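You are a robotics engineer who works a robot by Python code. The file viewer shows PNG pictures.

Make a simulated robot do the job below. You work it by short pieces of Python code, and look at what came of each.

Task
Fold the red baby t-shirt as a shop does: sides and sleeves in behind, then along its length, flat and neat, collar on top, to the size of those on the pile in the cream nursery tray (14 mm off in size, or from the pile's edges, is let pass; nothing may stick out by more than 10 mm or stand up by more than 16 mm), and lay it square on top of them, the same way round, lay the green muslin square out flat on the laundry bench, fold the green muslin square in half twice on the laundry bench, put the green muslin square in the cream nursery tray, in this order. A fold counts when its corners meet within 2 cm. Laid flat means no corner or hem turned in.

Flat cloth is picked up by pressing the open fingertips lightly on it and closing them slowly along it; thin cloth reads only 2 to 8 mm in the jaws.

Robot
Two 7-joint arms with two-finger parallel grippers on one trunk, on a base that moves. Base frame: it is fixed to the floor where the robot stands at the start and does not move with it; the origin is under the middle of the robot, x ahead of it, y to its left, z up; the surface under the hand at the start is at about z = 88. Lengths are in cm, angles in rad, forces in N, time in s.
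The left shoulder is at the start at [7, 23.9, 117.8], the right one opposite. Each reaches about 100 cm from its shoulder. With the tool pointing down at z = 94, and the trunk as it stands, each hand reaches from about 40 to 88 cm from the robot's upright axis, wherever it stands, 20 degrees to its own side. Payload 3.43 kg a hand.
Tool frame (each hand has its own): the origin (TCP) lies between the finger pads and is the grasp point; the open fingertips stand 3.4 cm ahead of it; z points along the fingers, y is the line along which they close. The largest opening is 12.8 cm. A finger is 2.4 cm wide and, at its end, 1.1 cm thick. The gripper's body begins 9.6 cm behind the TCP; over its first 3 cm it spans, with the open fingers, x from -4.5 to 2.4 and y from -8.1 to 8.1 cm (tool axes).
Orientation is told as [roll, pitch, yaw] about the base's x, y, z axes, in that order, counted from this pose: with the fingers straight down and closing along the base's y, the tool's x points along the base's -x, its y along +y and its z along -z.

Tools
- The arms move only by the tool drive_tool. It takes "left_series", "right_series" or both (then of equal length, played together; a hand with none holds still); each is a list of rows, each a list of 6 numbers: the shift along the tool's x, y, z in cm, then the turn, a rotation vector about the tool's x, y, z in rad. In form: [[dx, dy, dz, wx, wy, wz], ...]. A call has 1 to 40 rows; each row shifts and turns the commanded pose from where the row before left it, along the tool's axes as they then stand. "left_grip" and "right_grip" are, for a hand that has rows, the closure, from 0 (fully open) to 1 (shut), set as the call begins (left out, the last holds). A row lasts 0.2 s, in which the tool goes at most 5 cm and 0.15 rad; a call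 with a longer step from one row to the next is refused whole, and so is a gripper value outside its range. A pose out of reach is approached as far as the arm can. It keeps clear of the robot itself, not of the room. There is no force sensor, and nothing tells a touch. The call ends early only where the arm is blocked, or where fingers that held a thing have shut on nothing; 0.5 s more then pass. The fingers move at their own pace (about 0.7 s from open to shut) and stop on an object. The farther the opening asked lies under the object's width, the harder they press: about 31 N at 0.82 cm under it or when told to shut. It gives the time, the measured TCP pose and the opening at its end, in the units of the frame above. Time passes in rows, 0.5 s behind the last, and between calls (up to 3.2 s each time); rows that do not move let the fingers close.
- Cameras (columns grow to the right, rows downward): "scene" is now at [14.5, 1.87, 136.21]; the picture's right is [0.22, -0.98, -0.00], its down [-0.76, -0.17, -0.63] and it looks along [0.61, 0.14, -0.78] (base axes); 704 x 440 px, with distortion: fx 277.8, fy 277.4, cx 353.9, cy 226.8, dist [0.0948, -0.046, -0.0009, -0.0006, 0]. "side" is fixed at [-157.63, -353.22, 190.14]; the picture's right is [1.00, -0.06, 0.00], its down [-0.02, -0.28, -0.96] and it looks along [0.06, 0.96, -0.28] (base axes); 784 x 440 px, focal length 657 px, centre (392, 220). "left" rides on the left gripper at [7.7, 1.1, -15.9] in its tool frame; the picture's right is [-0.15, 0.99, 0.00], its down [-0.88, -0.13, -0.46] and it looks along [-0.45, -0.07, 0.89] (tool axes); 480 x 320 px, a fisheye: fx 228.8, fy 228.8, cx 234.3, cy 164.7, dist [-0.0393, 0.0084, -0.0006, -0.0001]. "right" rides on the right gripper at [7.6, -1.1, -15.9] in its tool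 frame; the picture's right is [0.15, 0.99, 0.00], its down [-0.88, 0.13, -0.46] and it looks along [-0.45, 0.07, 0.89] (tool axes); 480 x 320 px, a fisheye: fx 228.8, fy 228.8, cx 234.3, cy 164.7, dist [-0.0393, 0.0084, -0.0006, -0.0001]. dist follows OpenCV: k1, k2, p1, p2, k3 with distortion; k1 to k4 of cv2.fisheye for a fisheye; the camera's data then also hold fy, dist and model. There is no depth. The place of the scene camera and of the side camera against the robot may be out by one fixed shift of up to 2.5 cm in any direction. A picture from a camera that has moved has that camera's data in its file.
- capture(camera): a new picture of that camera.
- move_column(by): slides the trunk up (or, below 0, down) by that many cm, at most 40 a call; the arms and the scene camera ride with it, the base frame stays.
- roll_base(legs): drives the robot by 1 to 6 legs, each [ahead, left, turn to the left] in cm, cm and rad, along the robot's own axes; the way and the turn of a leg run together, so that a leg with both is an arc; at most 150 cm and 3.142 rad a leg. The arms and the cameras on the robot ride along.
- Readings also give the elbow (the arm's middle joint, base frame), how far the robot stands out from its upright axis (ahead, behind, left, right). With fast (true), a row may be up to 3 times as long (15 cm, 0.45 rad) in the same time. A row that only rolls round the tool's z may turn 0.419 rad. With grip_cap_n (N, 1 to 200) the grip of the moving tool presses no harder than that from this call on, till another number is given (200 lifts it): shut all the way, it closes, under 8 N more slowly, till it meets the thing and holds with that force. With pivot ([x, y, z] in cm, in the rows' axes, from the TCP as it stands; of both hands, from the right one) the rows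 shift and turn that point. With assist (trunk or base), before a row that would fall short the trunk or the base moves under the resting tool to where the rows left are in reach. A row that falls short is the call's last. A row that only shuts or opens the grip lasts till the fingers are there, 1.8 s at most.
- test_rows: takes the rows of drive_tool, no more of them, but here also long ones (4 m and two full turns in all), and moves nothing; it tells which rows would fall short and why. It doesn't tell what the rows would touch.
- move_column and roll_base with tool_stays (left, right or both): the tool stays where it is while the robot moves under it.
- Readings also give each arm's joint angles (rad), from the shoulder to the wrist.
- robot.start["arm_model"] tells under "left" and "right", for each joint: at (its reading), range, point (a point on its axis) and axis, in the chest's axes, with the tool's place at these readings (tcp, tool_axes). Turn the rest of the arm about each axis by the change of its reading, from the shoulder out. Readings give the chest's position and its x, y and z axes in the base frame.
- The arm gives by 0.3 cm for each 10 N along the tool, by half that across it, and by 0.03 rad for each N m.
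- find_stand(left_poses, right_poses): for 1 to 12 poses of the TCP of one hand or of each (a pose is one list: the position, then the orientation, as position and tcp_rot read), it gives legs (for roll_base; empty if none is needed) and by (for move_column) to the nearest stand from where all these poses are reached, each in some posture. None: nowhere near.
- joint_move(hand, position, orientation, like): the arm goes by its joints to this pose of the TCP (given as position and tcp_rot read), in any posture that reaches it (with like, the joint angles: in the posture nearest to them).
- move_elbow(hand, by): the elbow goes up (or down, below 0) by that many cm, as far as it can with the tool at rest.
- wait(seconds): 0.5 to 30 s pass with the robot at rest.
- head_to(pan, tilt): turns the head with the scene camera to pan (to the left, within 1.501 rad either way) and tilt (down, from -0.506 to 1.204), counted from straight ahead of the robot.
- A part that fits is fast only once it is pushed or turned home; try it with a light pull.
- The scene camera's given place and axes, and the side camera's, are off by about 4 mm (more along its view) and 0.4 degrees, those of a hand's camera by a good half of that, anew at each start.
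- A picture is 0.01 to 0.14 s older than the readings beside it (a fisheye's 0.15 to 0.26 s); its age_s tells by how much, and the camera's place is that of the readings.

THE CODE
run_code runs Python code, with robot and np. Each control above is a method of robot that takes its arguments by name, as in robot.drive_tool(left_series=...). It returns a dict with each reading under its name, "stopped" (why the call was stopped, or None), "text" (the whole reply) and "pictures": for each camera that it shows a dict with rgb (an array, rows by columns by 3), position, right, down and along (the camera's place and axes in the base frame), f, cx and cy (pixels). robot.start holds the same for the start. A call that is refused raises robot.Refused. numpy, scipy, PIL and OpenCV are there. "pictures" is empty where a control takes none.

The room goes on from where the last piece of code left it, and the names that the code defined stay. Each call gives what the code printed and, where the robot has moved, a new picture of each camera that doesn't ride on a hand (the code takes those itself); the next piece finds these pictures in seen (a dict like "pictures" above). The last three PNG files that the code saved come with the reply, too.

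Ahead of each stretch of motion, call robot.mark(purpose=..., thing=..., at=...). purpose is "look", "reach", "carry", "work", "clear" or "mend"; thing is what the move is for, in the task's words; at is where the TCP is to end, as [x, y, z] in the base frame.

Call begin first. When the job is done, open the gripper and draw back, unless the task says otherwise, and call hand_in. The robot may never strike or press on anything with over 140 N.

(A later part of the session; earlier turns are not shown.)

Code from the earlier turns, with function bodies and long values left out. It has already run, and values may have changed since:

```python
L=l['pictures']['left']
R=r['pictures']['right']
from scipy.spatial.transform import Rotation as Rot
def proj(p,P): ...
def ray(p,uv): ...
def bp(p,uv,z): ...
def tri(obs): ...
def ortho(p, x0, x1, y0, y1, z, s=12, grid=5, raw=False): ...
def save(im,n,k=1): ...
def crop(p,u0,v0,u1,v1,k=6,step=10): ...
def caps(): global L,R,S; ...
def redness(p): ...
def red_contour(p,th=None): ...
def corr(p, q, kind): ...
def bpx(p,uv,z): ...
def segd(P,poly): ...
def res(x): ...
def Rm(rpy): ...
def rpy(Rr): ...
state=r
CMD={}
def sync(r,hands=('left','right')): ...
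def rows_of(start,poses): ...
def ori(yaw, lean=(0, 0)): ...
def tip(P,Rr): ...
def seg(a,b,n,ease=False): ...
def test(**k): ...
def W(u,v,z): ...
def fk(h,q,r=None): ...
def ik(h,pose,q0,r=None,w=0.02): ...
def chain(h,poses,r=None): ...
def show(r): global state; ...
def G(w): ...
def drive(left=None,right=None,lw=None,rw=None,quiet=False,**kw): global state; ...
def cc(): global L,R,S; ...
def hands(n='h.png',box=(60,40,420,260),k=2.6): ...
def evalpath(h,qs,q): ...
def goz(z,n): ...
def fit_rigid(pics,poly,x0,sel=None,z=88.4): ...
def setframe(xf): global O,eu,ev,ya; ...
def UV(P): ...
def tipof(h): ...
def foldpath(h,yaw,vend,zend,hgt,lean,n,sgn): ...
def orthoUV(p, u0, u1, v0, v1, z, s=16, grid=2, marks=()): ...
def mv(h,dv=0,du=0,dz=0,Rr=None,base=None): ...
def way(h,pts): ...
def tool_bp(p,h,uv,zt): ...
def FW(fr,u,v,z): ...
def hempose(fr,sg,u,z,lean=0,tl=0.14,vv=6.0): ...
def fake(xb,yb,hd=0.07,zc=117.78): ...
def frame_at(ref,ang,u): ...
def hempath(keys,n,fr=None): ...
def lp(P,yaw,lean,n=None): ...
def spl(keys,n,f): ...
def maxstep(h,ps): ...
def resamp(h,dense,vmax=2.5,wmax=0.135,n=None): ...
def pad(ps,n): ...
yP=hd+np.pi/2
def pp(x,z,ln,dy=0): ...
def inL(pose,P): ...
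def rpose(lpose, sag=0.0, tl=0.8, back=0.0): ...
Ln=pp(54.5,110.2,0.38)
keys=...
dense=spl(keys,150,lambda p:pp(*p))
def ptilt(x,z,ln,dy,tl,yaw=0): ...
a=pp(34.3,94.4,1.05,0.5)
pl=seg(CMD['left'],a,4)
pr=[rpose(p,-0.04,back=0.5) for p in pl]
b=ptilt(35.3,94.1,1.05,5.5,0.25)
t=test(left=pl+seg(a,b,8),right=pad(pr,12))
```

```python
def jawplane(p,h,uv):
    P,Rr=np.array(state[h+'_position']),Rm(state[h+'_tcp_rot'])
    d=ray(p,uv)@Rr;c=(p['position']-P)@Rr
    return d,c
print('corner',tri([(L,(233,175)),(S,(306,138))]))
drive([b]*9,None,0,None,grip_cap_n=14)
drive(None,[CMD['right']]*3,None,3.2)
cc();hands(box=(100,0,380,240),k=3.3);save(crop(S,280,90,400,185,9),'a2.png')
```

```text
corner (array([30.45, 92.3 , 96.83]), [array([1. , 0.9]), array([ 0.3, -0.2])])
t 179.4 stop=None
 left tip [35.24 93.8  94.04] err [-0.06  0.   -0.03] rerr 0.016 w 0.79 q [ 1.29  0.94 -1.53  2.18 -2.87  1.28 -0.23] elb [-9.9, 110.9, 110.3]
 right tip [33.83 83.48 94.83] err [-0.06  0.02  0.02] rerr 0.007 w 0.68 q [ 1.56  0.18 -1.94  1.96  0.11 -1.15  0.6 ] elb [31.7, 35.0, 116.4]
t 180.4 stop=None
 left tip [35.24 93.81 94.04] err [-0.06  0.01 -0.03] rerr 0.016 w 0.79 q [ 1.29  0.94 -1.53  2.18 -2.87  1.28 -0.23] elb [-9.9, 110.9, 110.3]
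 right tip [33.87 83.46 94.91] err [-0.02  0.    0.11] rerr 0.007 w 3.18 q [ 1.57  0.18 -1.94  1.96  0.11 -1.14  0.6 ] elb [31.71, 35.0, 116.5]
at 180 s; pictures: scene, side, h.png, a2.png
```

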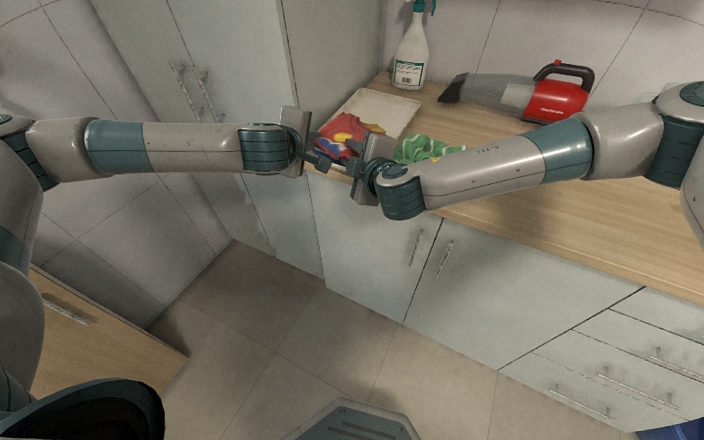

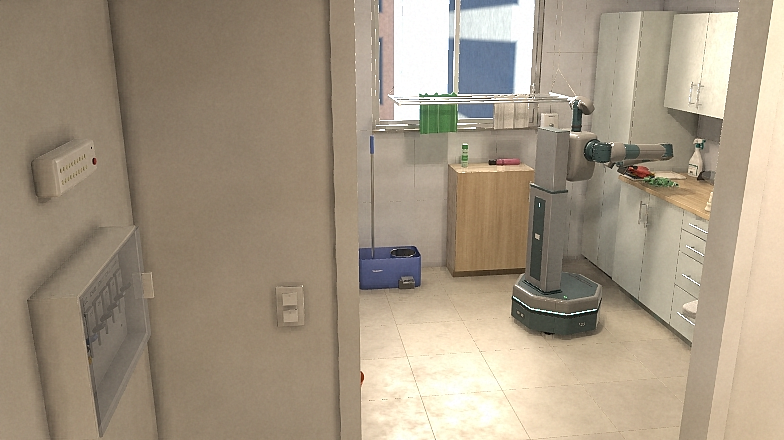

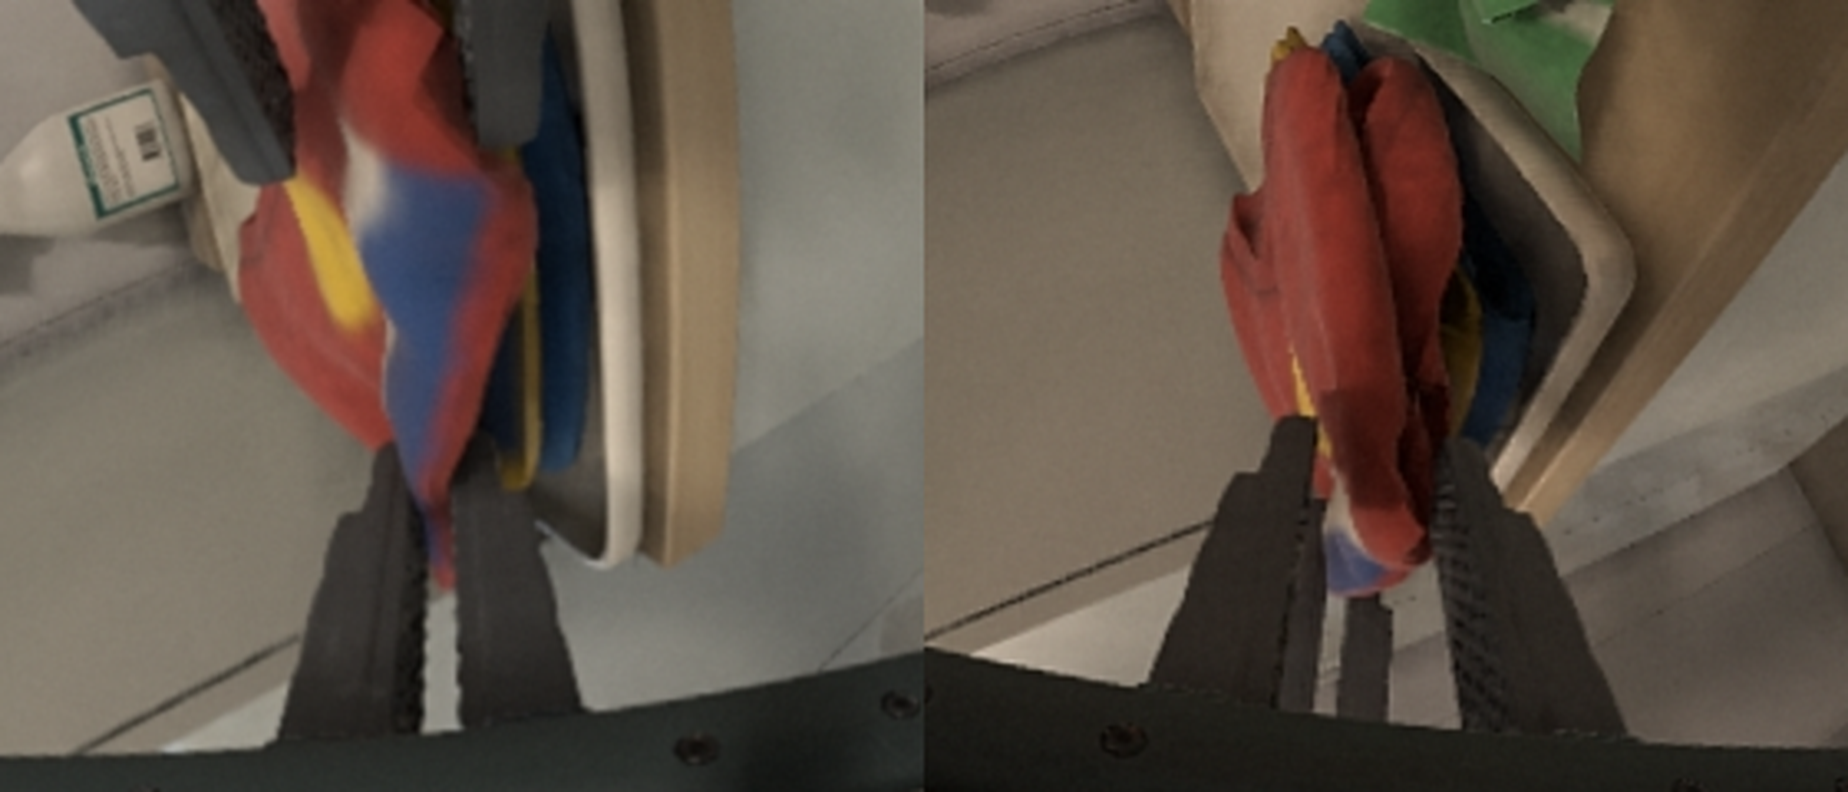

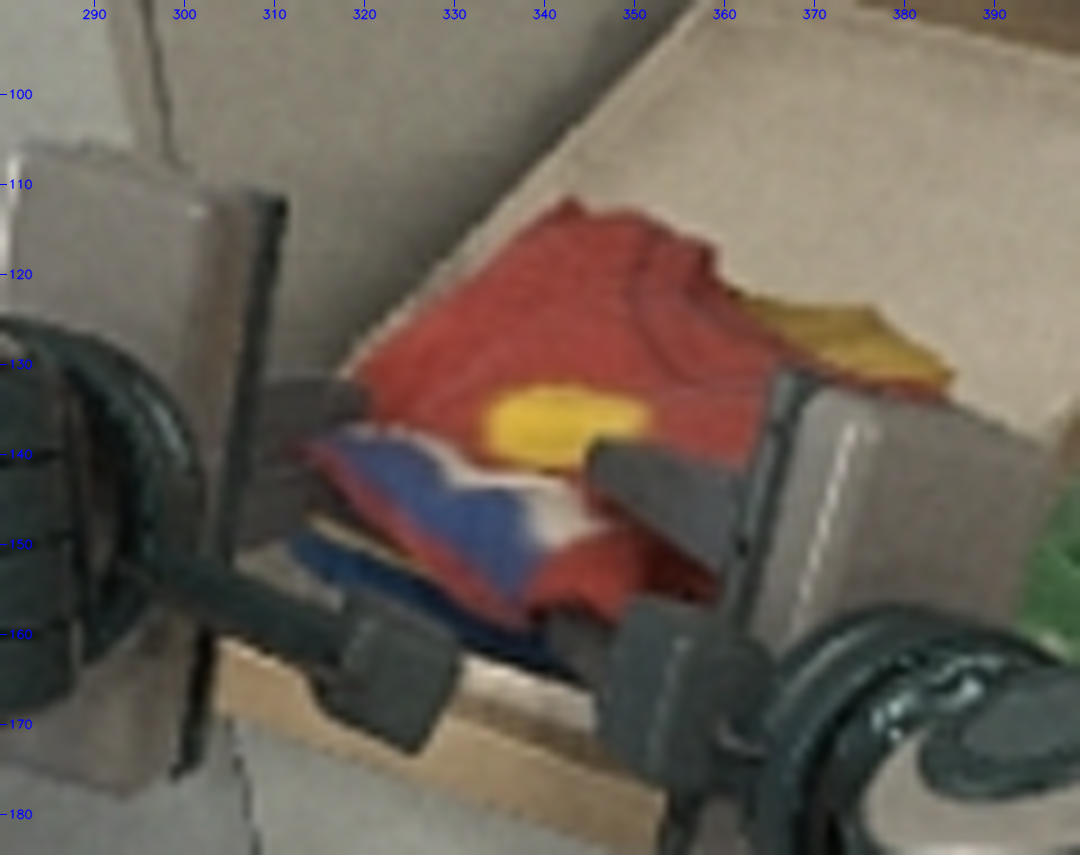

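```python
def duo(x,z,ln,dy=0,tL=0.25,tR=0.68,sep=10.4,dL=0.0,yaw=0.0):
    # x,z,dy: midpoint between the two fingertips; dL: how much deeper (along the fingers) the left tip lies
    Rz=Rot.from_rotvec([0,0,yaw]).as_matrix();b=pp(x,z,ln,dy);T=b[0]+3.4*b[1][:,2];B=Rz@b[1]
    l=tip(T+B@np.array([-sep/2,0,dL/2]),B@Rot.from_rotvec([0,-tL,0]).as_matrix())
    r=tip(T+B@np.array([sep/2,0,-dL/2]),B@Rot.from_rotvec([0,-tR,0]).as_matrix())
    return l,r
B=pp(0,0,1.05)[1];dd=(tipof('left')-tipof('right'))@B;mid=(tipof('left')+tipof('right'))/2;print(dd,mid,mid[1]-(88.75+0.06*(mid[0]-42)))
k0=(mid[0],mid[2],1.05,mid[1]-(88.75+0.06*(mid[0]-42)),0.25,0.68,-dd[0],dd[2])
r0=duo(*k0)[1]
keys=[k0,(36.5,98.5,0.95,0.2,0.3,0.74,10.6,k0[7]),(40.5,104,0.72,0.2,0.36,0.82,10.9,k0[7]),(46,108.5,0.5,0.1,0.4,0.88,11.0,k0[7]),(51,110.3,0.42,0,0.4,0.88,11.0,k0[7])]
def duopath(keys,n):
    ps=spl(keys,n,lambda p:duo(*p));return [p[0] for p in ps],[p[1] for p in ps]
pl,pr=duopath(keys,20)
fin=duo(37.5,94.4,1.0,0,0.4,0.88,11,k0[7])
t=test(left=[CMD['left']]+pl+[duo(46,100,.75,0,0.4,0.88,11,k0[7])[0],fin[0]],right=[r0]+pr+[duo(46,100,.75,0,0.4,0.88,11,k0[7])[1],fin[1]])
chain('left',pl[::4]+pl[-1:])
```

```text
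[-10.3    -0.387   2.106] [34.601 88.647 94.456] 0.34061870030160435
every row is in reach
left [32.7 92.8 96.3] [ 1.52  0.9  -1.8   2.17 -2.84  1.26 -0.09] 0.07 elb [ -8. 111. 115.] wr [ 14.  86. 108.]
left [34.5 92.8 99.8] [ 1.62  0.84 -1.78  2.11 -2.63  1.32 -0.18] 0.0 elb [ -5. 110. 118.] wr [ 17.  85. 113.]
left [ 37.8  93.  104.4] [ 1.74  0.73 -1.73  1.92 -2.31  1.39 -0.39] 0.0 elb [ -2. 107. 123.] wr [ 23.  84. 120.]
left [ 42.4  93.1 108.8] [ 1.81  0.57 -1.69  1.6  -2.05  1.48 -0.66] 0.0 elb [  3. 103. 126.] wr [ 31.  83. 127.]
left [ 46.9  93.3 111.3] [ 1.82  0.42 -1.67  1.27 -1.94  1.52 -0.89] 0.0 elb [  7.  98. 128.] wr [ 38.  83. 131.]
left [ 49.9  93.4 112.2] [ 1.82  0.32 -1.66  1.06 -1.91  1.51 -1.02] 0.0 elb [ 10.  94. 128.] wr [ 42.  84. 132.]
at 180 s; pictures: scene, side
```

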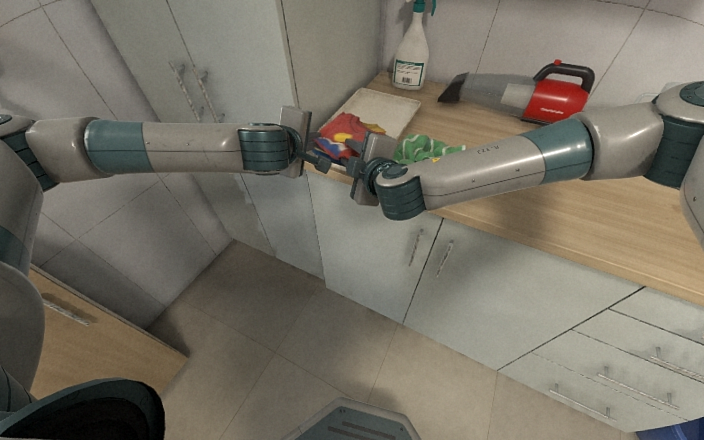

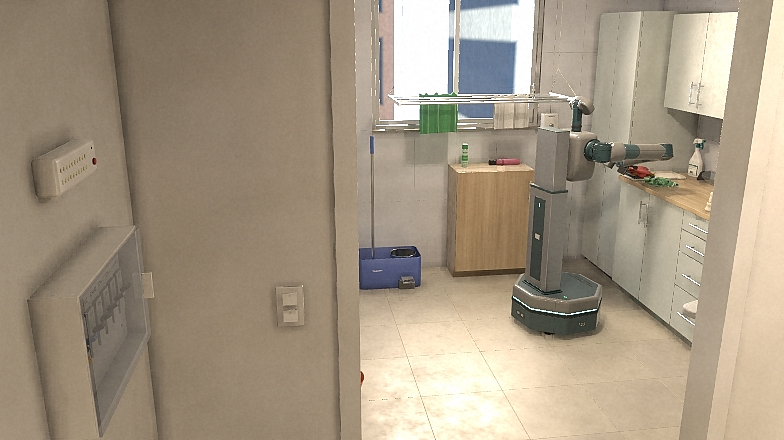

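```python
drive(None,way('right',[(r0,2)]),quiet=True)
drive(None,[r0]*8,None,0,grip_cap_n=14)
keys=[k0,(36.5,98.5,0.95,0.2,0.3,0.74,10.6,1.5),(40.5,104,0.72,0.2,0.37,0.82,10.9,0.7),(46,108.5,0.5,0.1,0.42,0.88,11.1,0.3),(51,110.3,0.42,0,0.42,0.88,11.1,0.3)]
pl,pr=duopath(keys,18)
t=test(left=pl,right=pr)
if 'every row' in t['text']:
    robot.mark(purpose="mend",thing="red baby t-shirt",at=[float(v) for v in pl[-1][0]])
    drive(pl,pr)
    cc();hands(box=(100,0,380,240),k=3.3);save(crop(S,310,0,440,130,7),'a2.png')
```

```text
t 185.2 stop=None
 left tip [35.24 93.81 94.04] err [-0.06  0.01 -0.03] rerr 0.016 w 0.79 q [ 1.29  0.94 -1.53  2.18 -2.87  1.28 -0.23] elb [-9.9, 110.9, 110.3]
 right tip [34.08 83.47 95.  ] err [0.09 0.02 0.02] rerr 0.004 w 0.70 q [ 1.58  0.14 -1.92  1.95  0.19 -1.24  0.58] elb [31.3, 36.8, 117.0]
every row is in reach
t 190.3 stop=None
 left tip [ 50.71  94.81 110.05] err [-0.03 -0.   -0.11] rerr 0.009 w 0.78 q [ 1.76  0.34 -1.48  1.11 -2.05  1.62 -1.04] elb [9.8, 95.0, 125.8]
 right tip [ 51.35  83.77 110.45] err [0.06 0.02 0.  ] rerr 0.006 w 0.70 q [ 1.82  0.26 -1.79  1.23  1.92 -0.56 -0.62] elb [31.2, 31.4, 127.6]
at 191 s; pictures: scene, side, h.png, a2.png
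```

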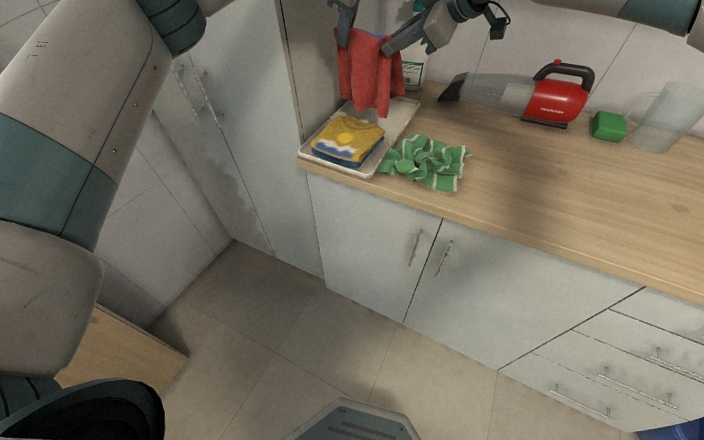

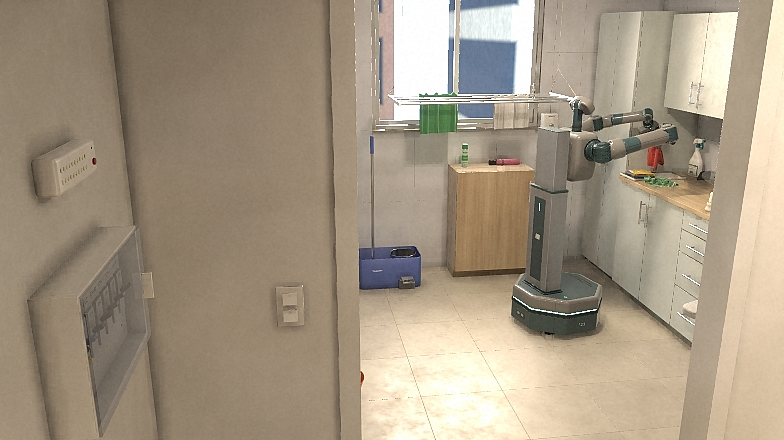

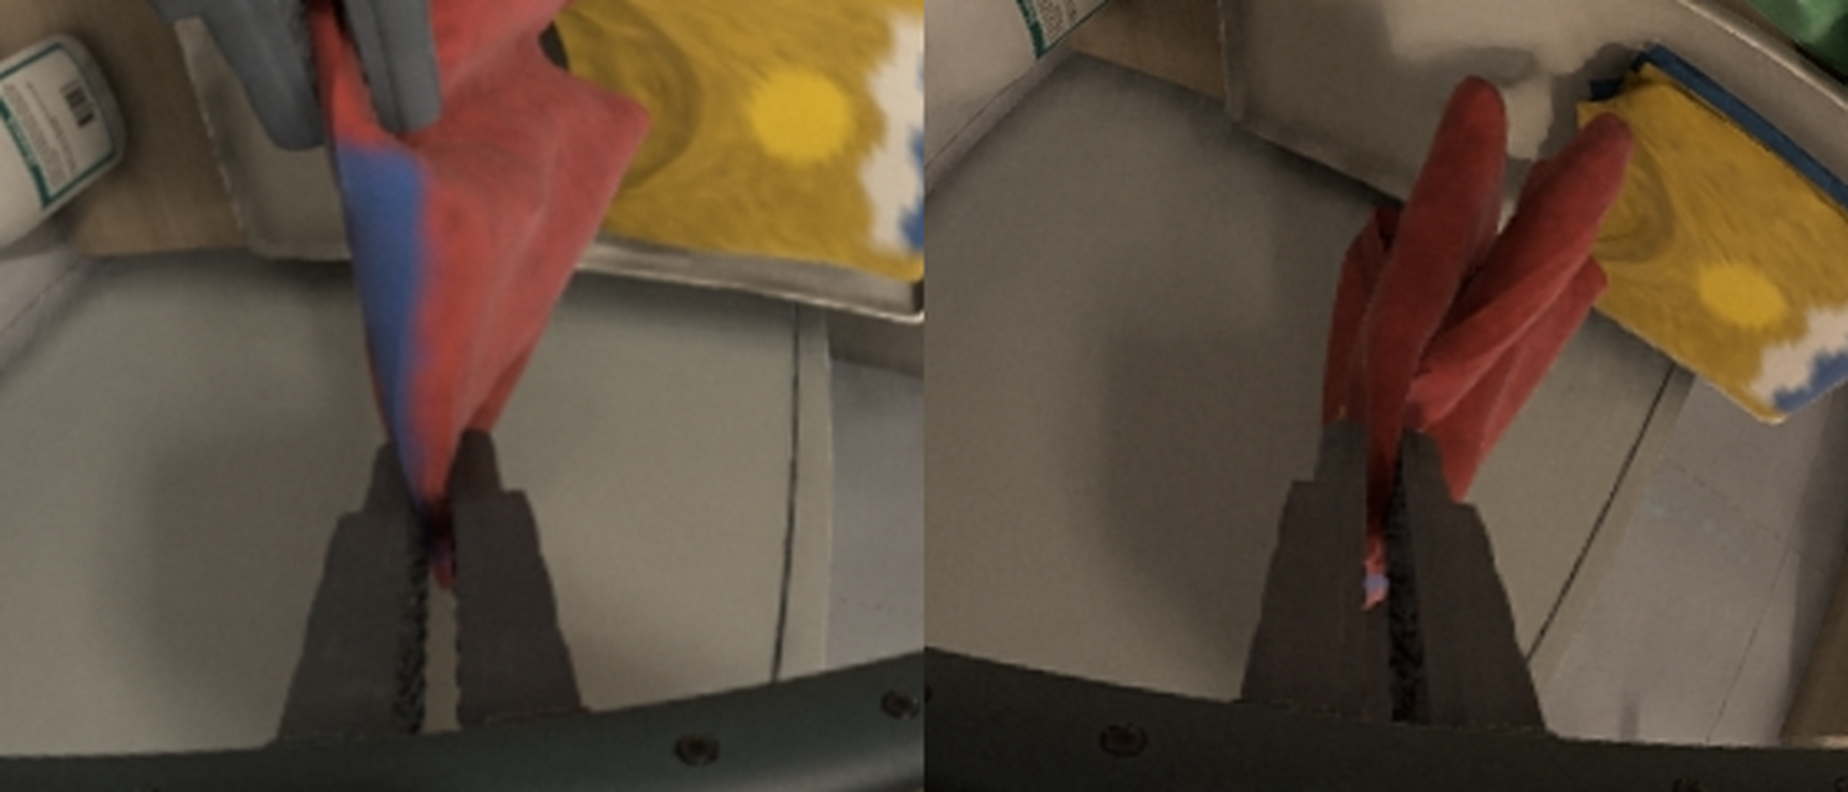

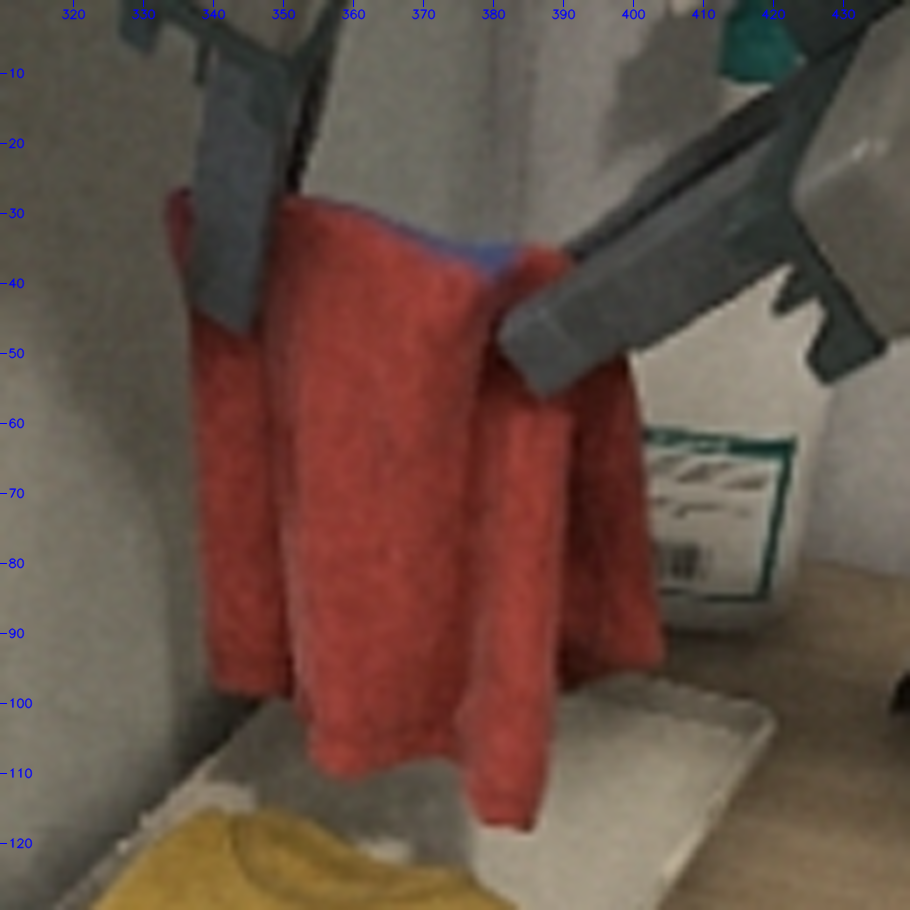

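```python
print('hem R',tri([(S,(385,117.5)),(R,(308.5,35.5))]))
print('bulge',tri([(S,(357,109.5)),(L,(295.5,34)),(R,(306,85))]))
print('collar R',tri([(S,(403.5,94)),(R,(268,24))]))
for x in (50,52,54):
    d=ray(S,[(339.5,98)])[0];print('hem L',S['position']+d*(x-S['position'][0])/d[0])
for uv in ((333.5,27),(352,27.5),(378,35),(388,35)):
    d=ray(S,[uv])[0];print('top',S['position']+d*(49.6-S['position'][0])/d[0])
SD=robot.capture(camera='side')['pictures']['side'];save(crop(SD,615,135,695,190,14),'a3.png')
save(np.hstack([L['rgb'],R['rgb']]),'h.png',2)
```

```text
hem R (array([51.15, 82.18, 94.59]), [array([-0.1, -0.1]), array([ 0.1, -0.2])])
bulge (array([47.62, 88.67, 96.48]), [array([0.1, 0.4]), array([-1.6,  0.2]), array([0.9, 0.9])])
collar R (array([55.06, 79.48, 99.67]), [array([-0.,  0.]), array([-0.,  0.])])
hem L [50.    95.654 96.609]
hem L [52.    97.006 95.367]
hem L [54.    98.358 94.125]
top [ 49.6    96.209 112.363]
top [ 49.6    91.367 113.061]
top [ 49.6    84.968 112.786]
top [ 49.6    82.659 113.168]
at 191 s; pictures: a3.png, h.png
```

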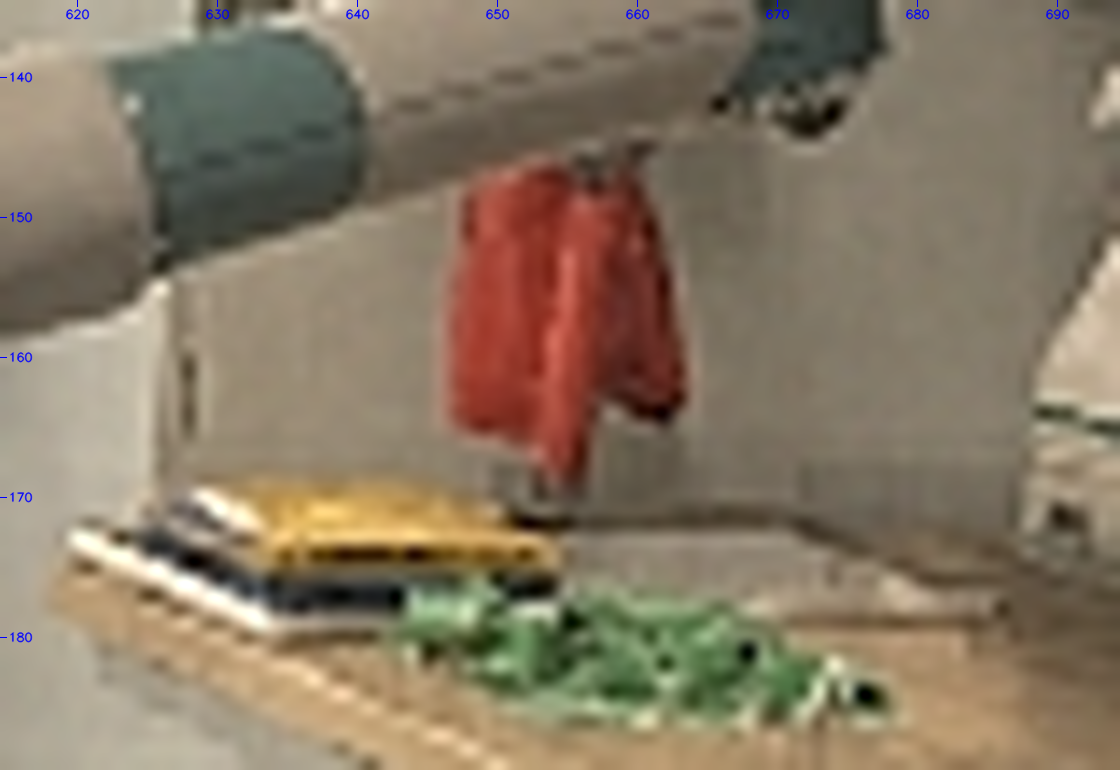

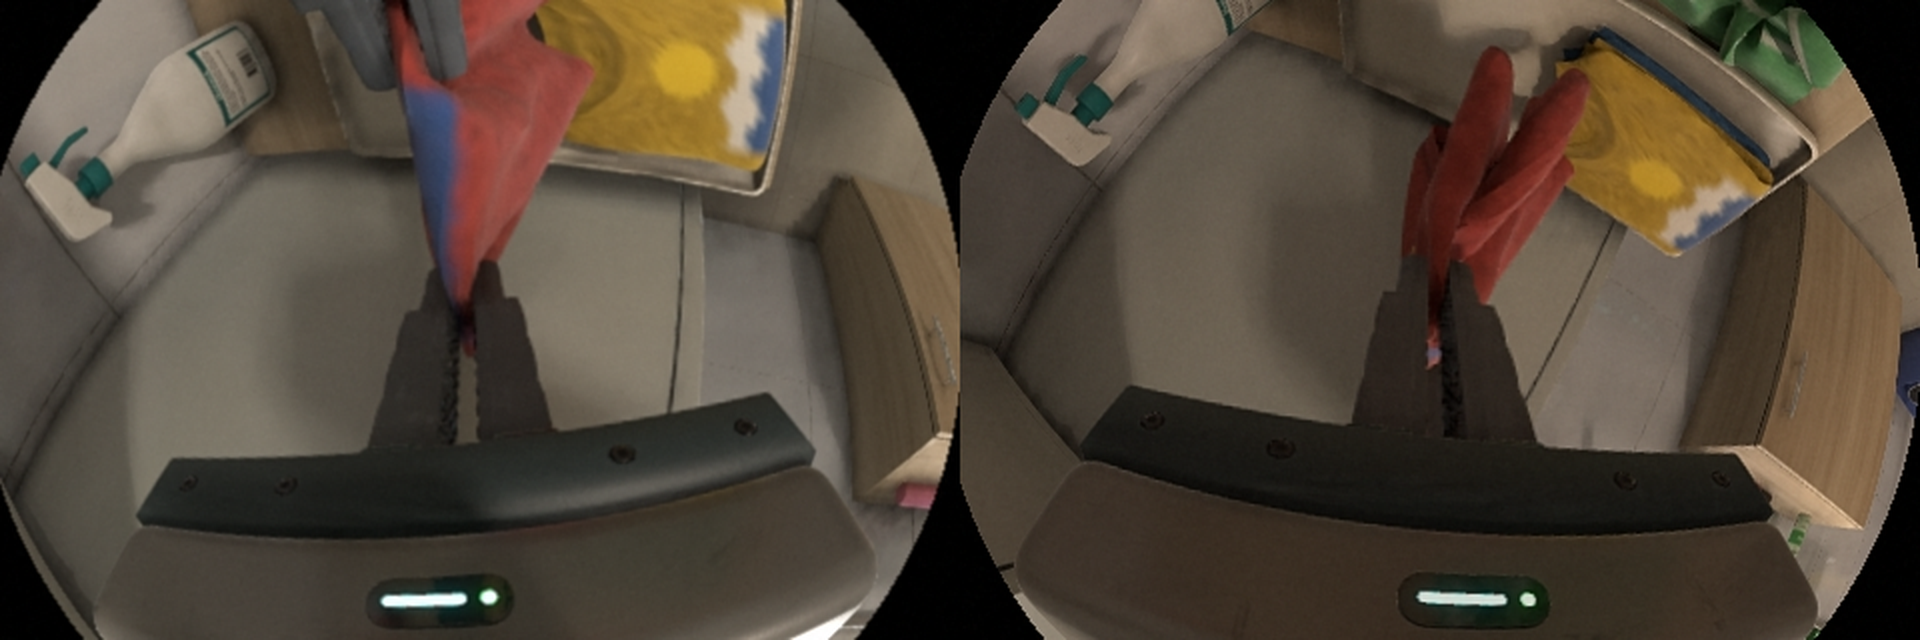

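```python
keys=[(51,110.3,0.42,0,0.42,0.88,11.1,0.3),(54.5,109,0.42,0,0.42,0.86,11.4,0.6),(55,106.3,0.46,0,0.41,0.84,11.5,1.0),(51,102.8,0.58,0.1,0.40,0.82,11.5,1.2),(46,99.2,0.78,0.2,0.38,0.8,11.5,1.3),(41,96.1,0.93,0.2,0.37,0.8,11.5,1.3),(36.7,94.5,1.0,0.2,0.36,0.8,11.5,1.3)]
pl,pr=duopath(keys,30)
print(maxstep('left',pl));t=test(left=pl,right=pr)
if 'every row' in t['text']:
    robot.mark(purpose="carry",thing="red baby t-shirt",at=[float(v) for v in pl[-1][0]])
    drive(pl,pr)
    cc();hands(box=(100,0,380,240),k=3.3);save(crop(S,290,90,410,185,9),'a2.png')
```

```text
(np.float64(1.34), np.float64(0.042))
every row is in reach
t 197.4 stop=None
 left tip [36.71 94.42 94.13] err [-0.19  0.05  0.01] rerr 0.014 w 0.76 q [ 1.36  0.85 -1.58  2.12 -2.82  1.42 -0.23] elb [-6.1, 109.4, 111.4]
 right tip [36.5  82.97 94.95] err [0.01 0.1  0.11] rerr 0.008 w 0.70 q [ 1.49  0.27 -1.82  1.92  0.14 -1.    0.47] elb [32.21, 31.3, 113.6]
at 197 s; pictures: scene, side, h.png, a2.png
```

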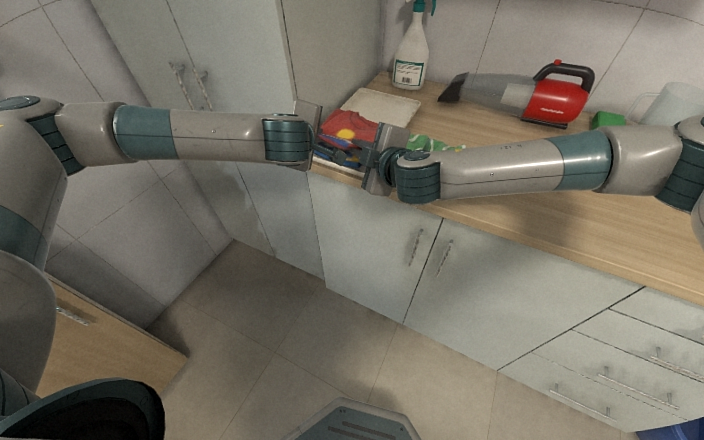

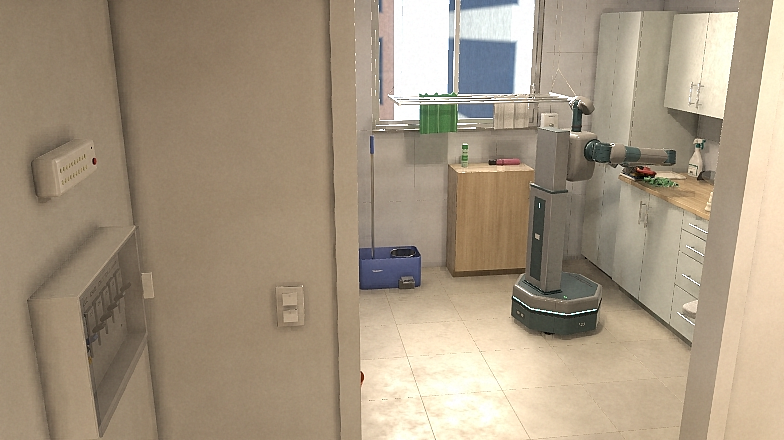

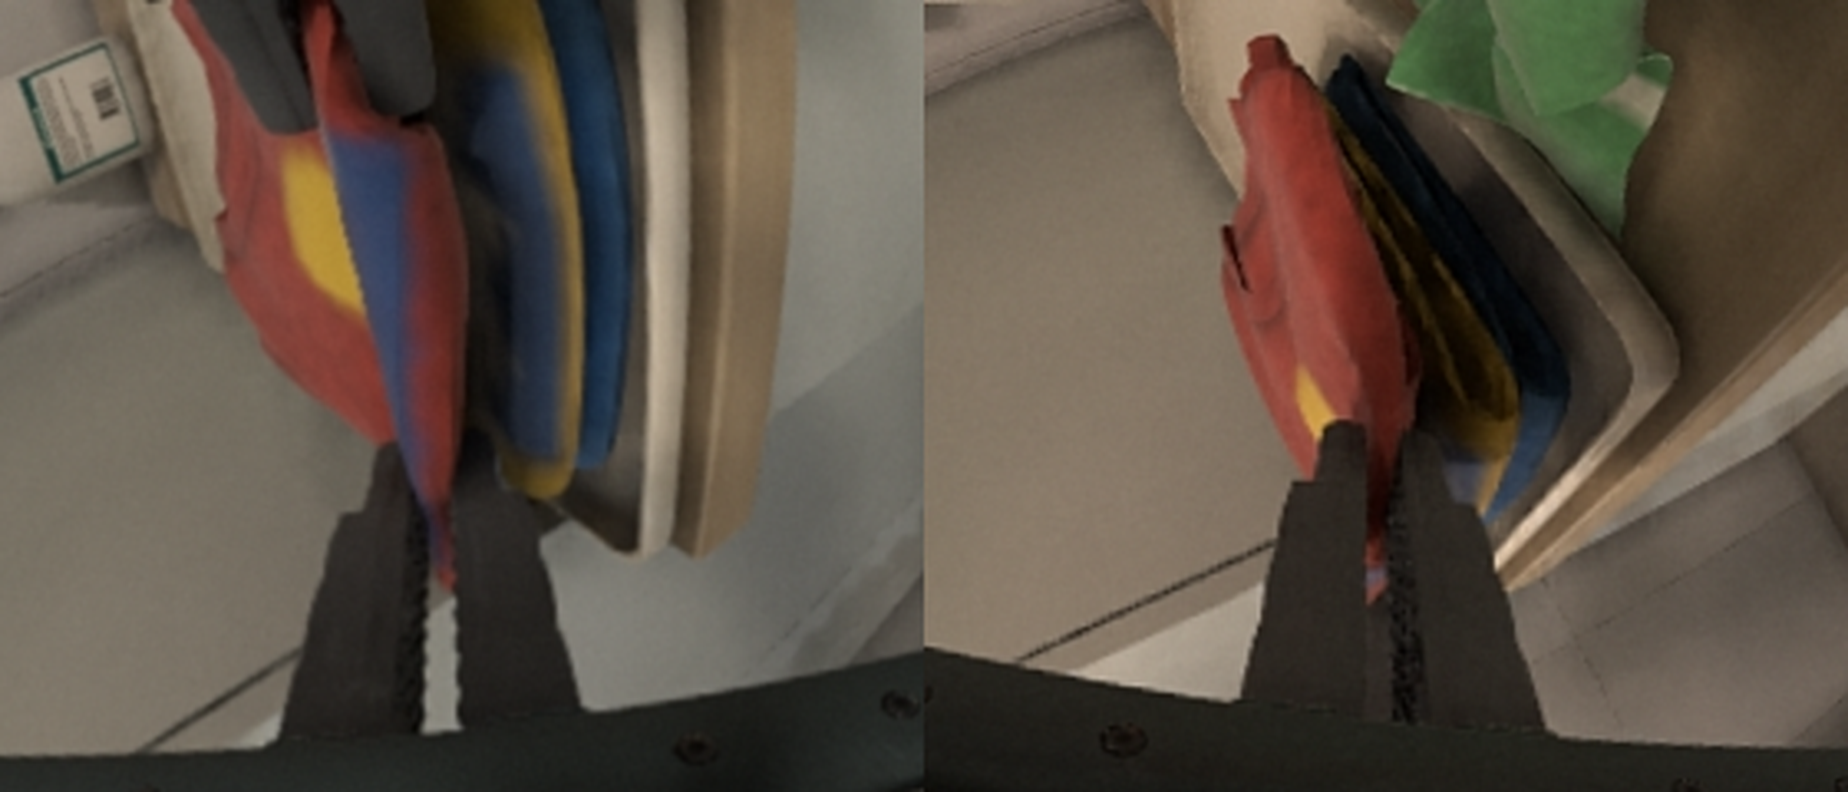

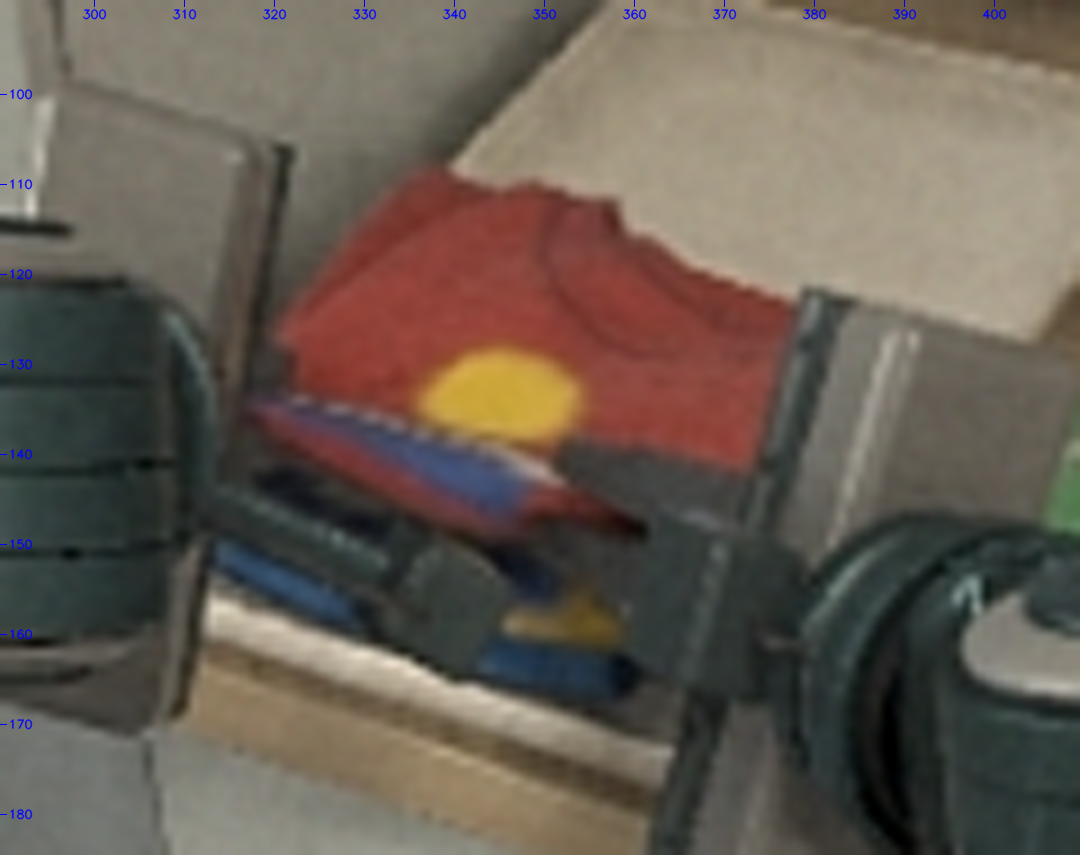

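```python
robot.mark(purpose="mend",thing="red baby t-shirt",at=[47,78,101])
c=CMD['right'];bk=(c[0]-5*c[1][:,2]+np.array([0,0,-0.8]),c[1])
v1=tip([36,76,99],ori(yP,(-0.55,-0.55)));v2=tip([47,77,100],ori(yP,(0,-0.3)))
pr=[c]*2+seg(c,bk,6);pr+=resamp('right',[bk]+seg(bk,v1,10)+seg(v1,v2,10),2.5,0.12)[2:]
print(maxstep('right',pr));t=test(right=pr)
if 'every row' in t['text']:
    drive(None,pr,None,2.6)
    cc();save(crop(R,100,40,380,240,5),'a1.png');save(crop(S,290,90,410,185,9),'a2.png')
    save(np.hstack([ortho(p,28,58,76,106,93.6,24,grid=2) for p in (S,R)]),'o1.png')
```

```text
(np.float64(2.47), np.float64(0.127))
every row is in reach
t 201.9 stop=None
 left tip [36.71 94.42 94.12] err [-0.18  0.04  0.  ] rerr 0.013 w 0.76 q [ 1.36  0.84 -1.58  2.12 -2.82  1.42 -0.23] elb [-6.0, 109.4, 111.4]
 right tip [ 46.95  77.06 100.08] err [-0.03  0.05  0.08] rerr 0.007 w 2.59 q [ 1.68  0.08 -1.52  0.92  1.74 -1.4  -0.47] elb [30.3, 39.3, 122.4]
at 202 s; pictures: scene, side, a1.png, a2.png, o1.png
```

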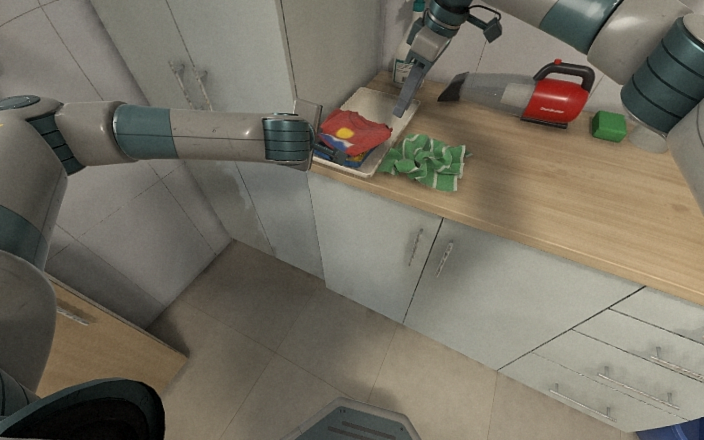

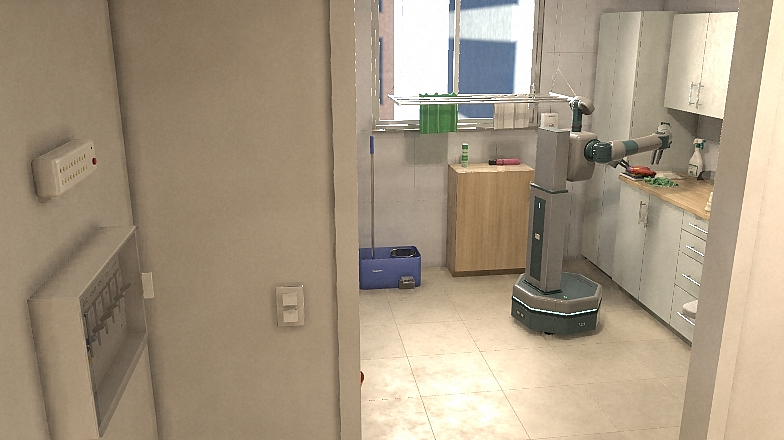

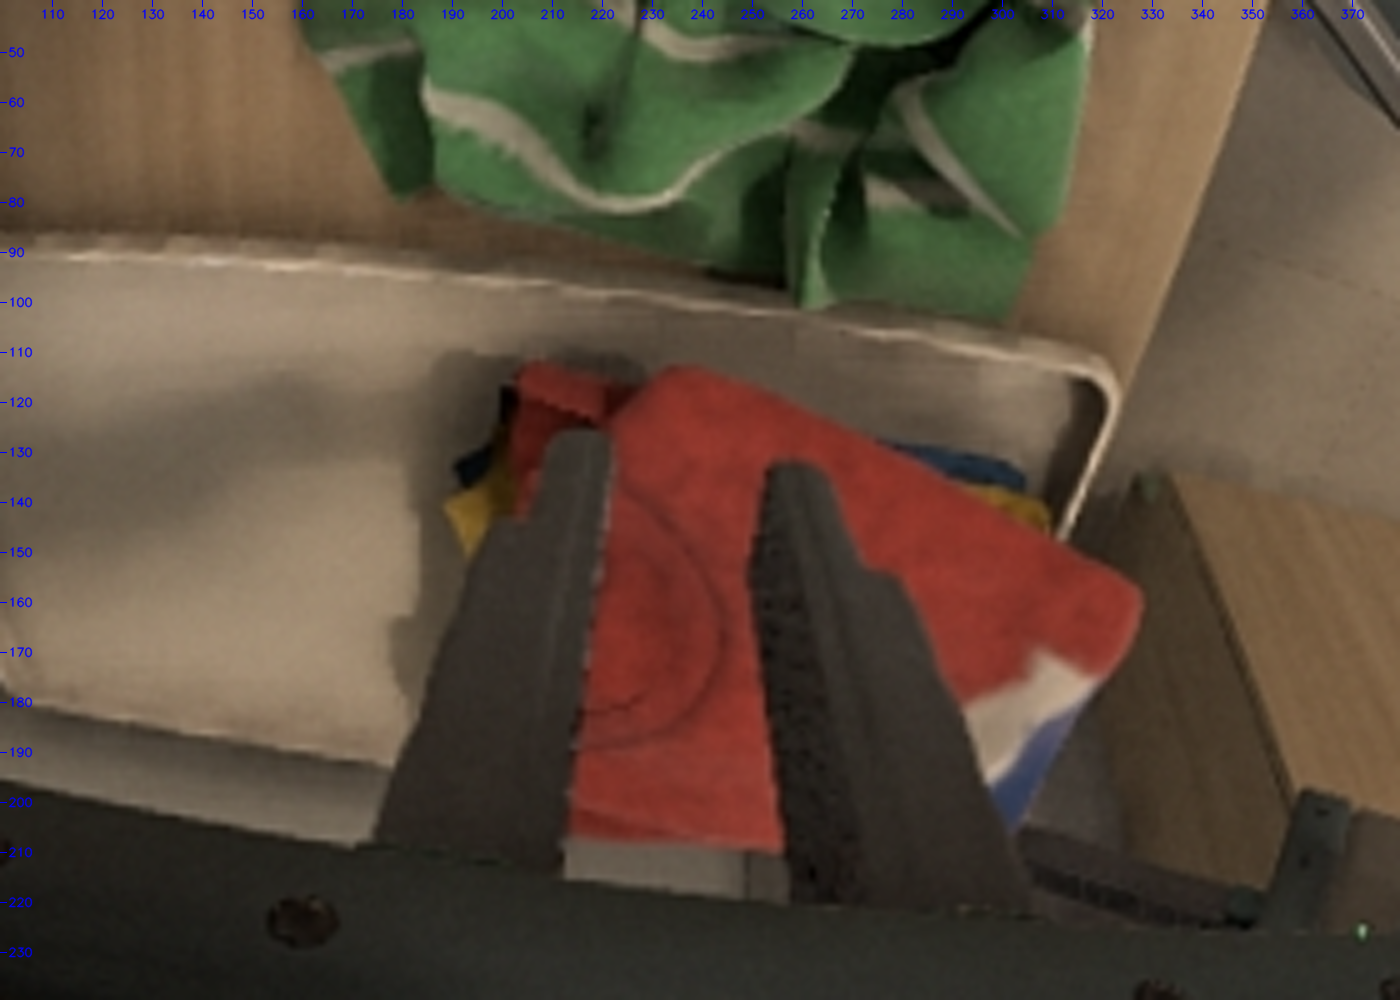

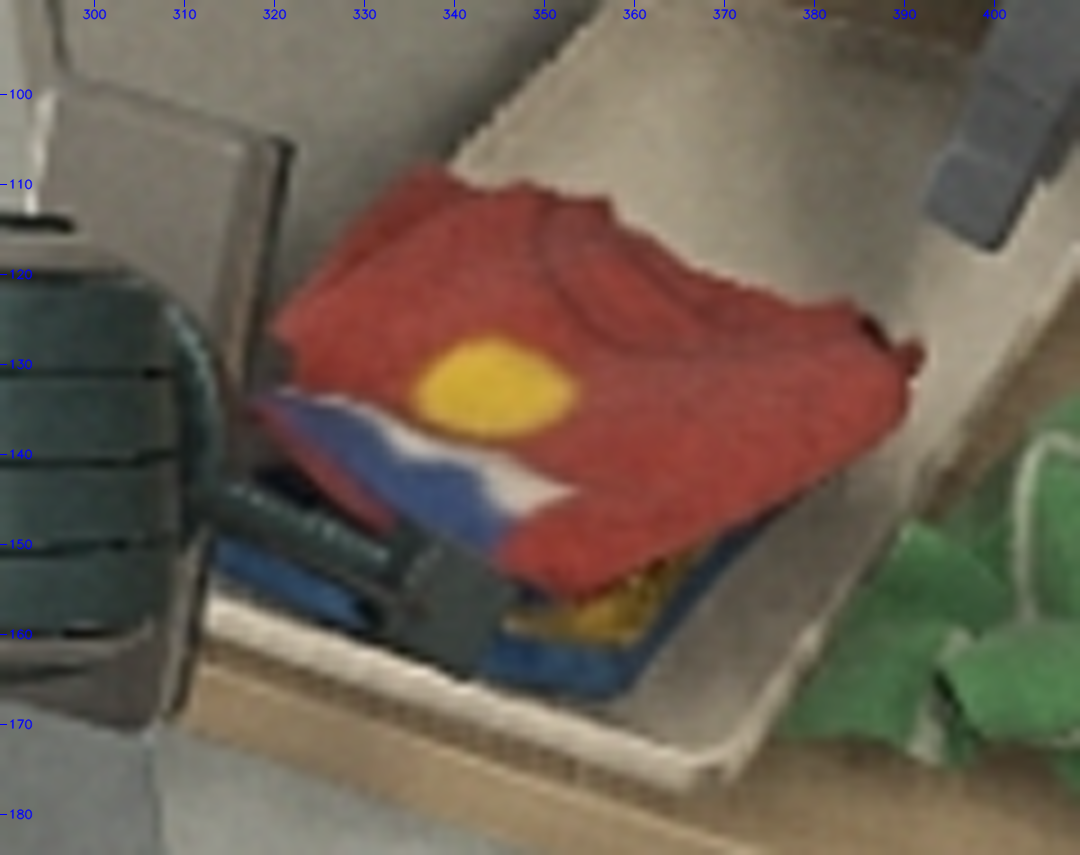

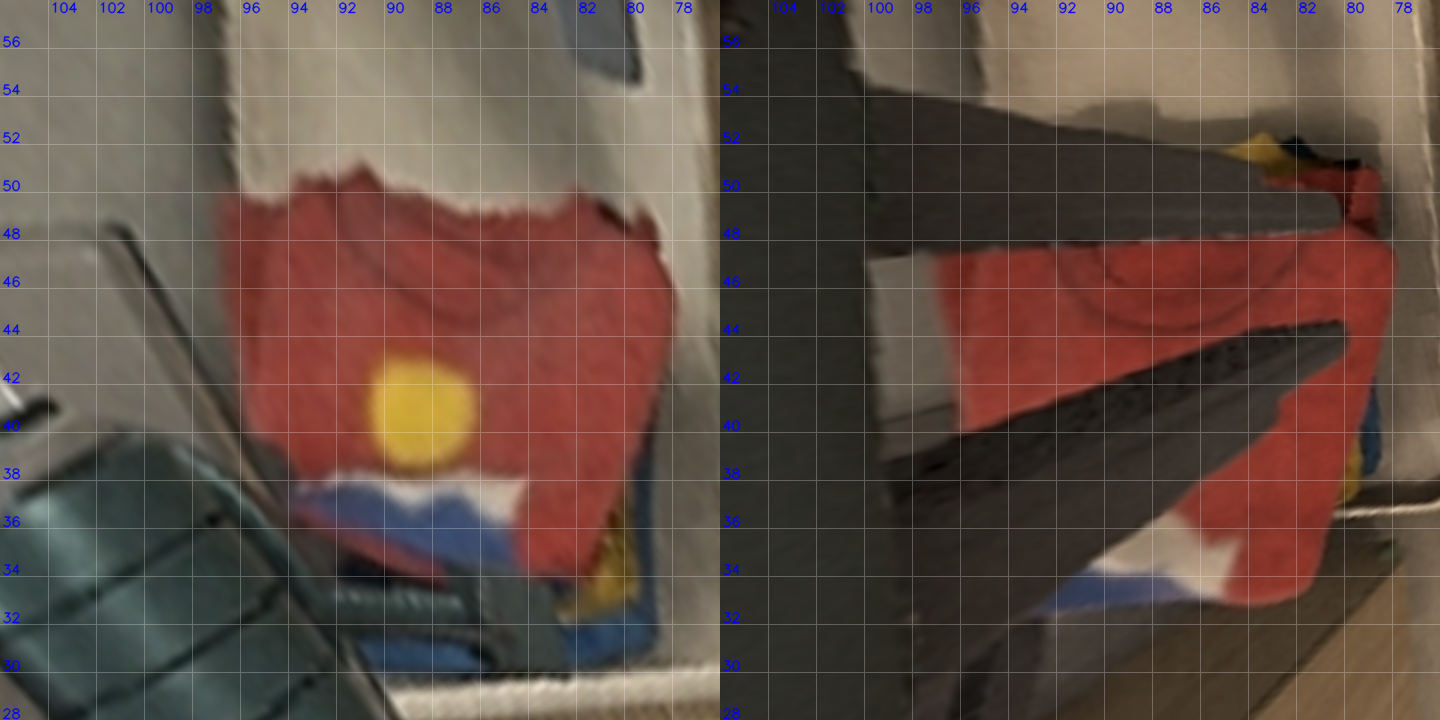

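```python
Rb=dict(R);Rb['rgb']=np.clip(R['rgb']*1.6,0,255).astype(np.uint8)
save(crop(Rb,180,95,270,160,14,5),'a1.png')
print(tri([(S,(391.5,128.5)),(R,(204.5,113))]),tri([(S,(390.5,134)),(R,(238,113))]))
```

```text
(array([51.02, 79.83, 92.02]), [array([0.3, 0.3]), array([-0.2,  0.8])]) (array([47.  , 78.23, 93.16]), [array([0.3, 0.4]), array([-0.2,  1. ])])
at 202 s; pictures: a1.png
```

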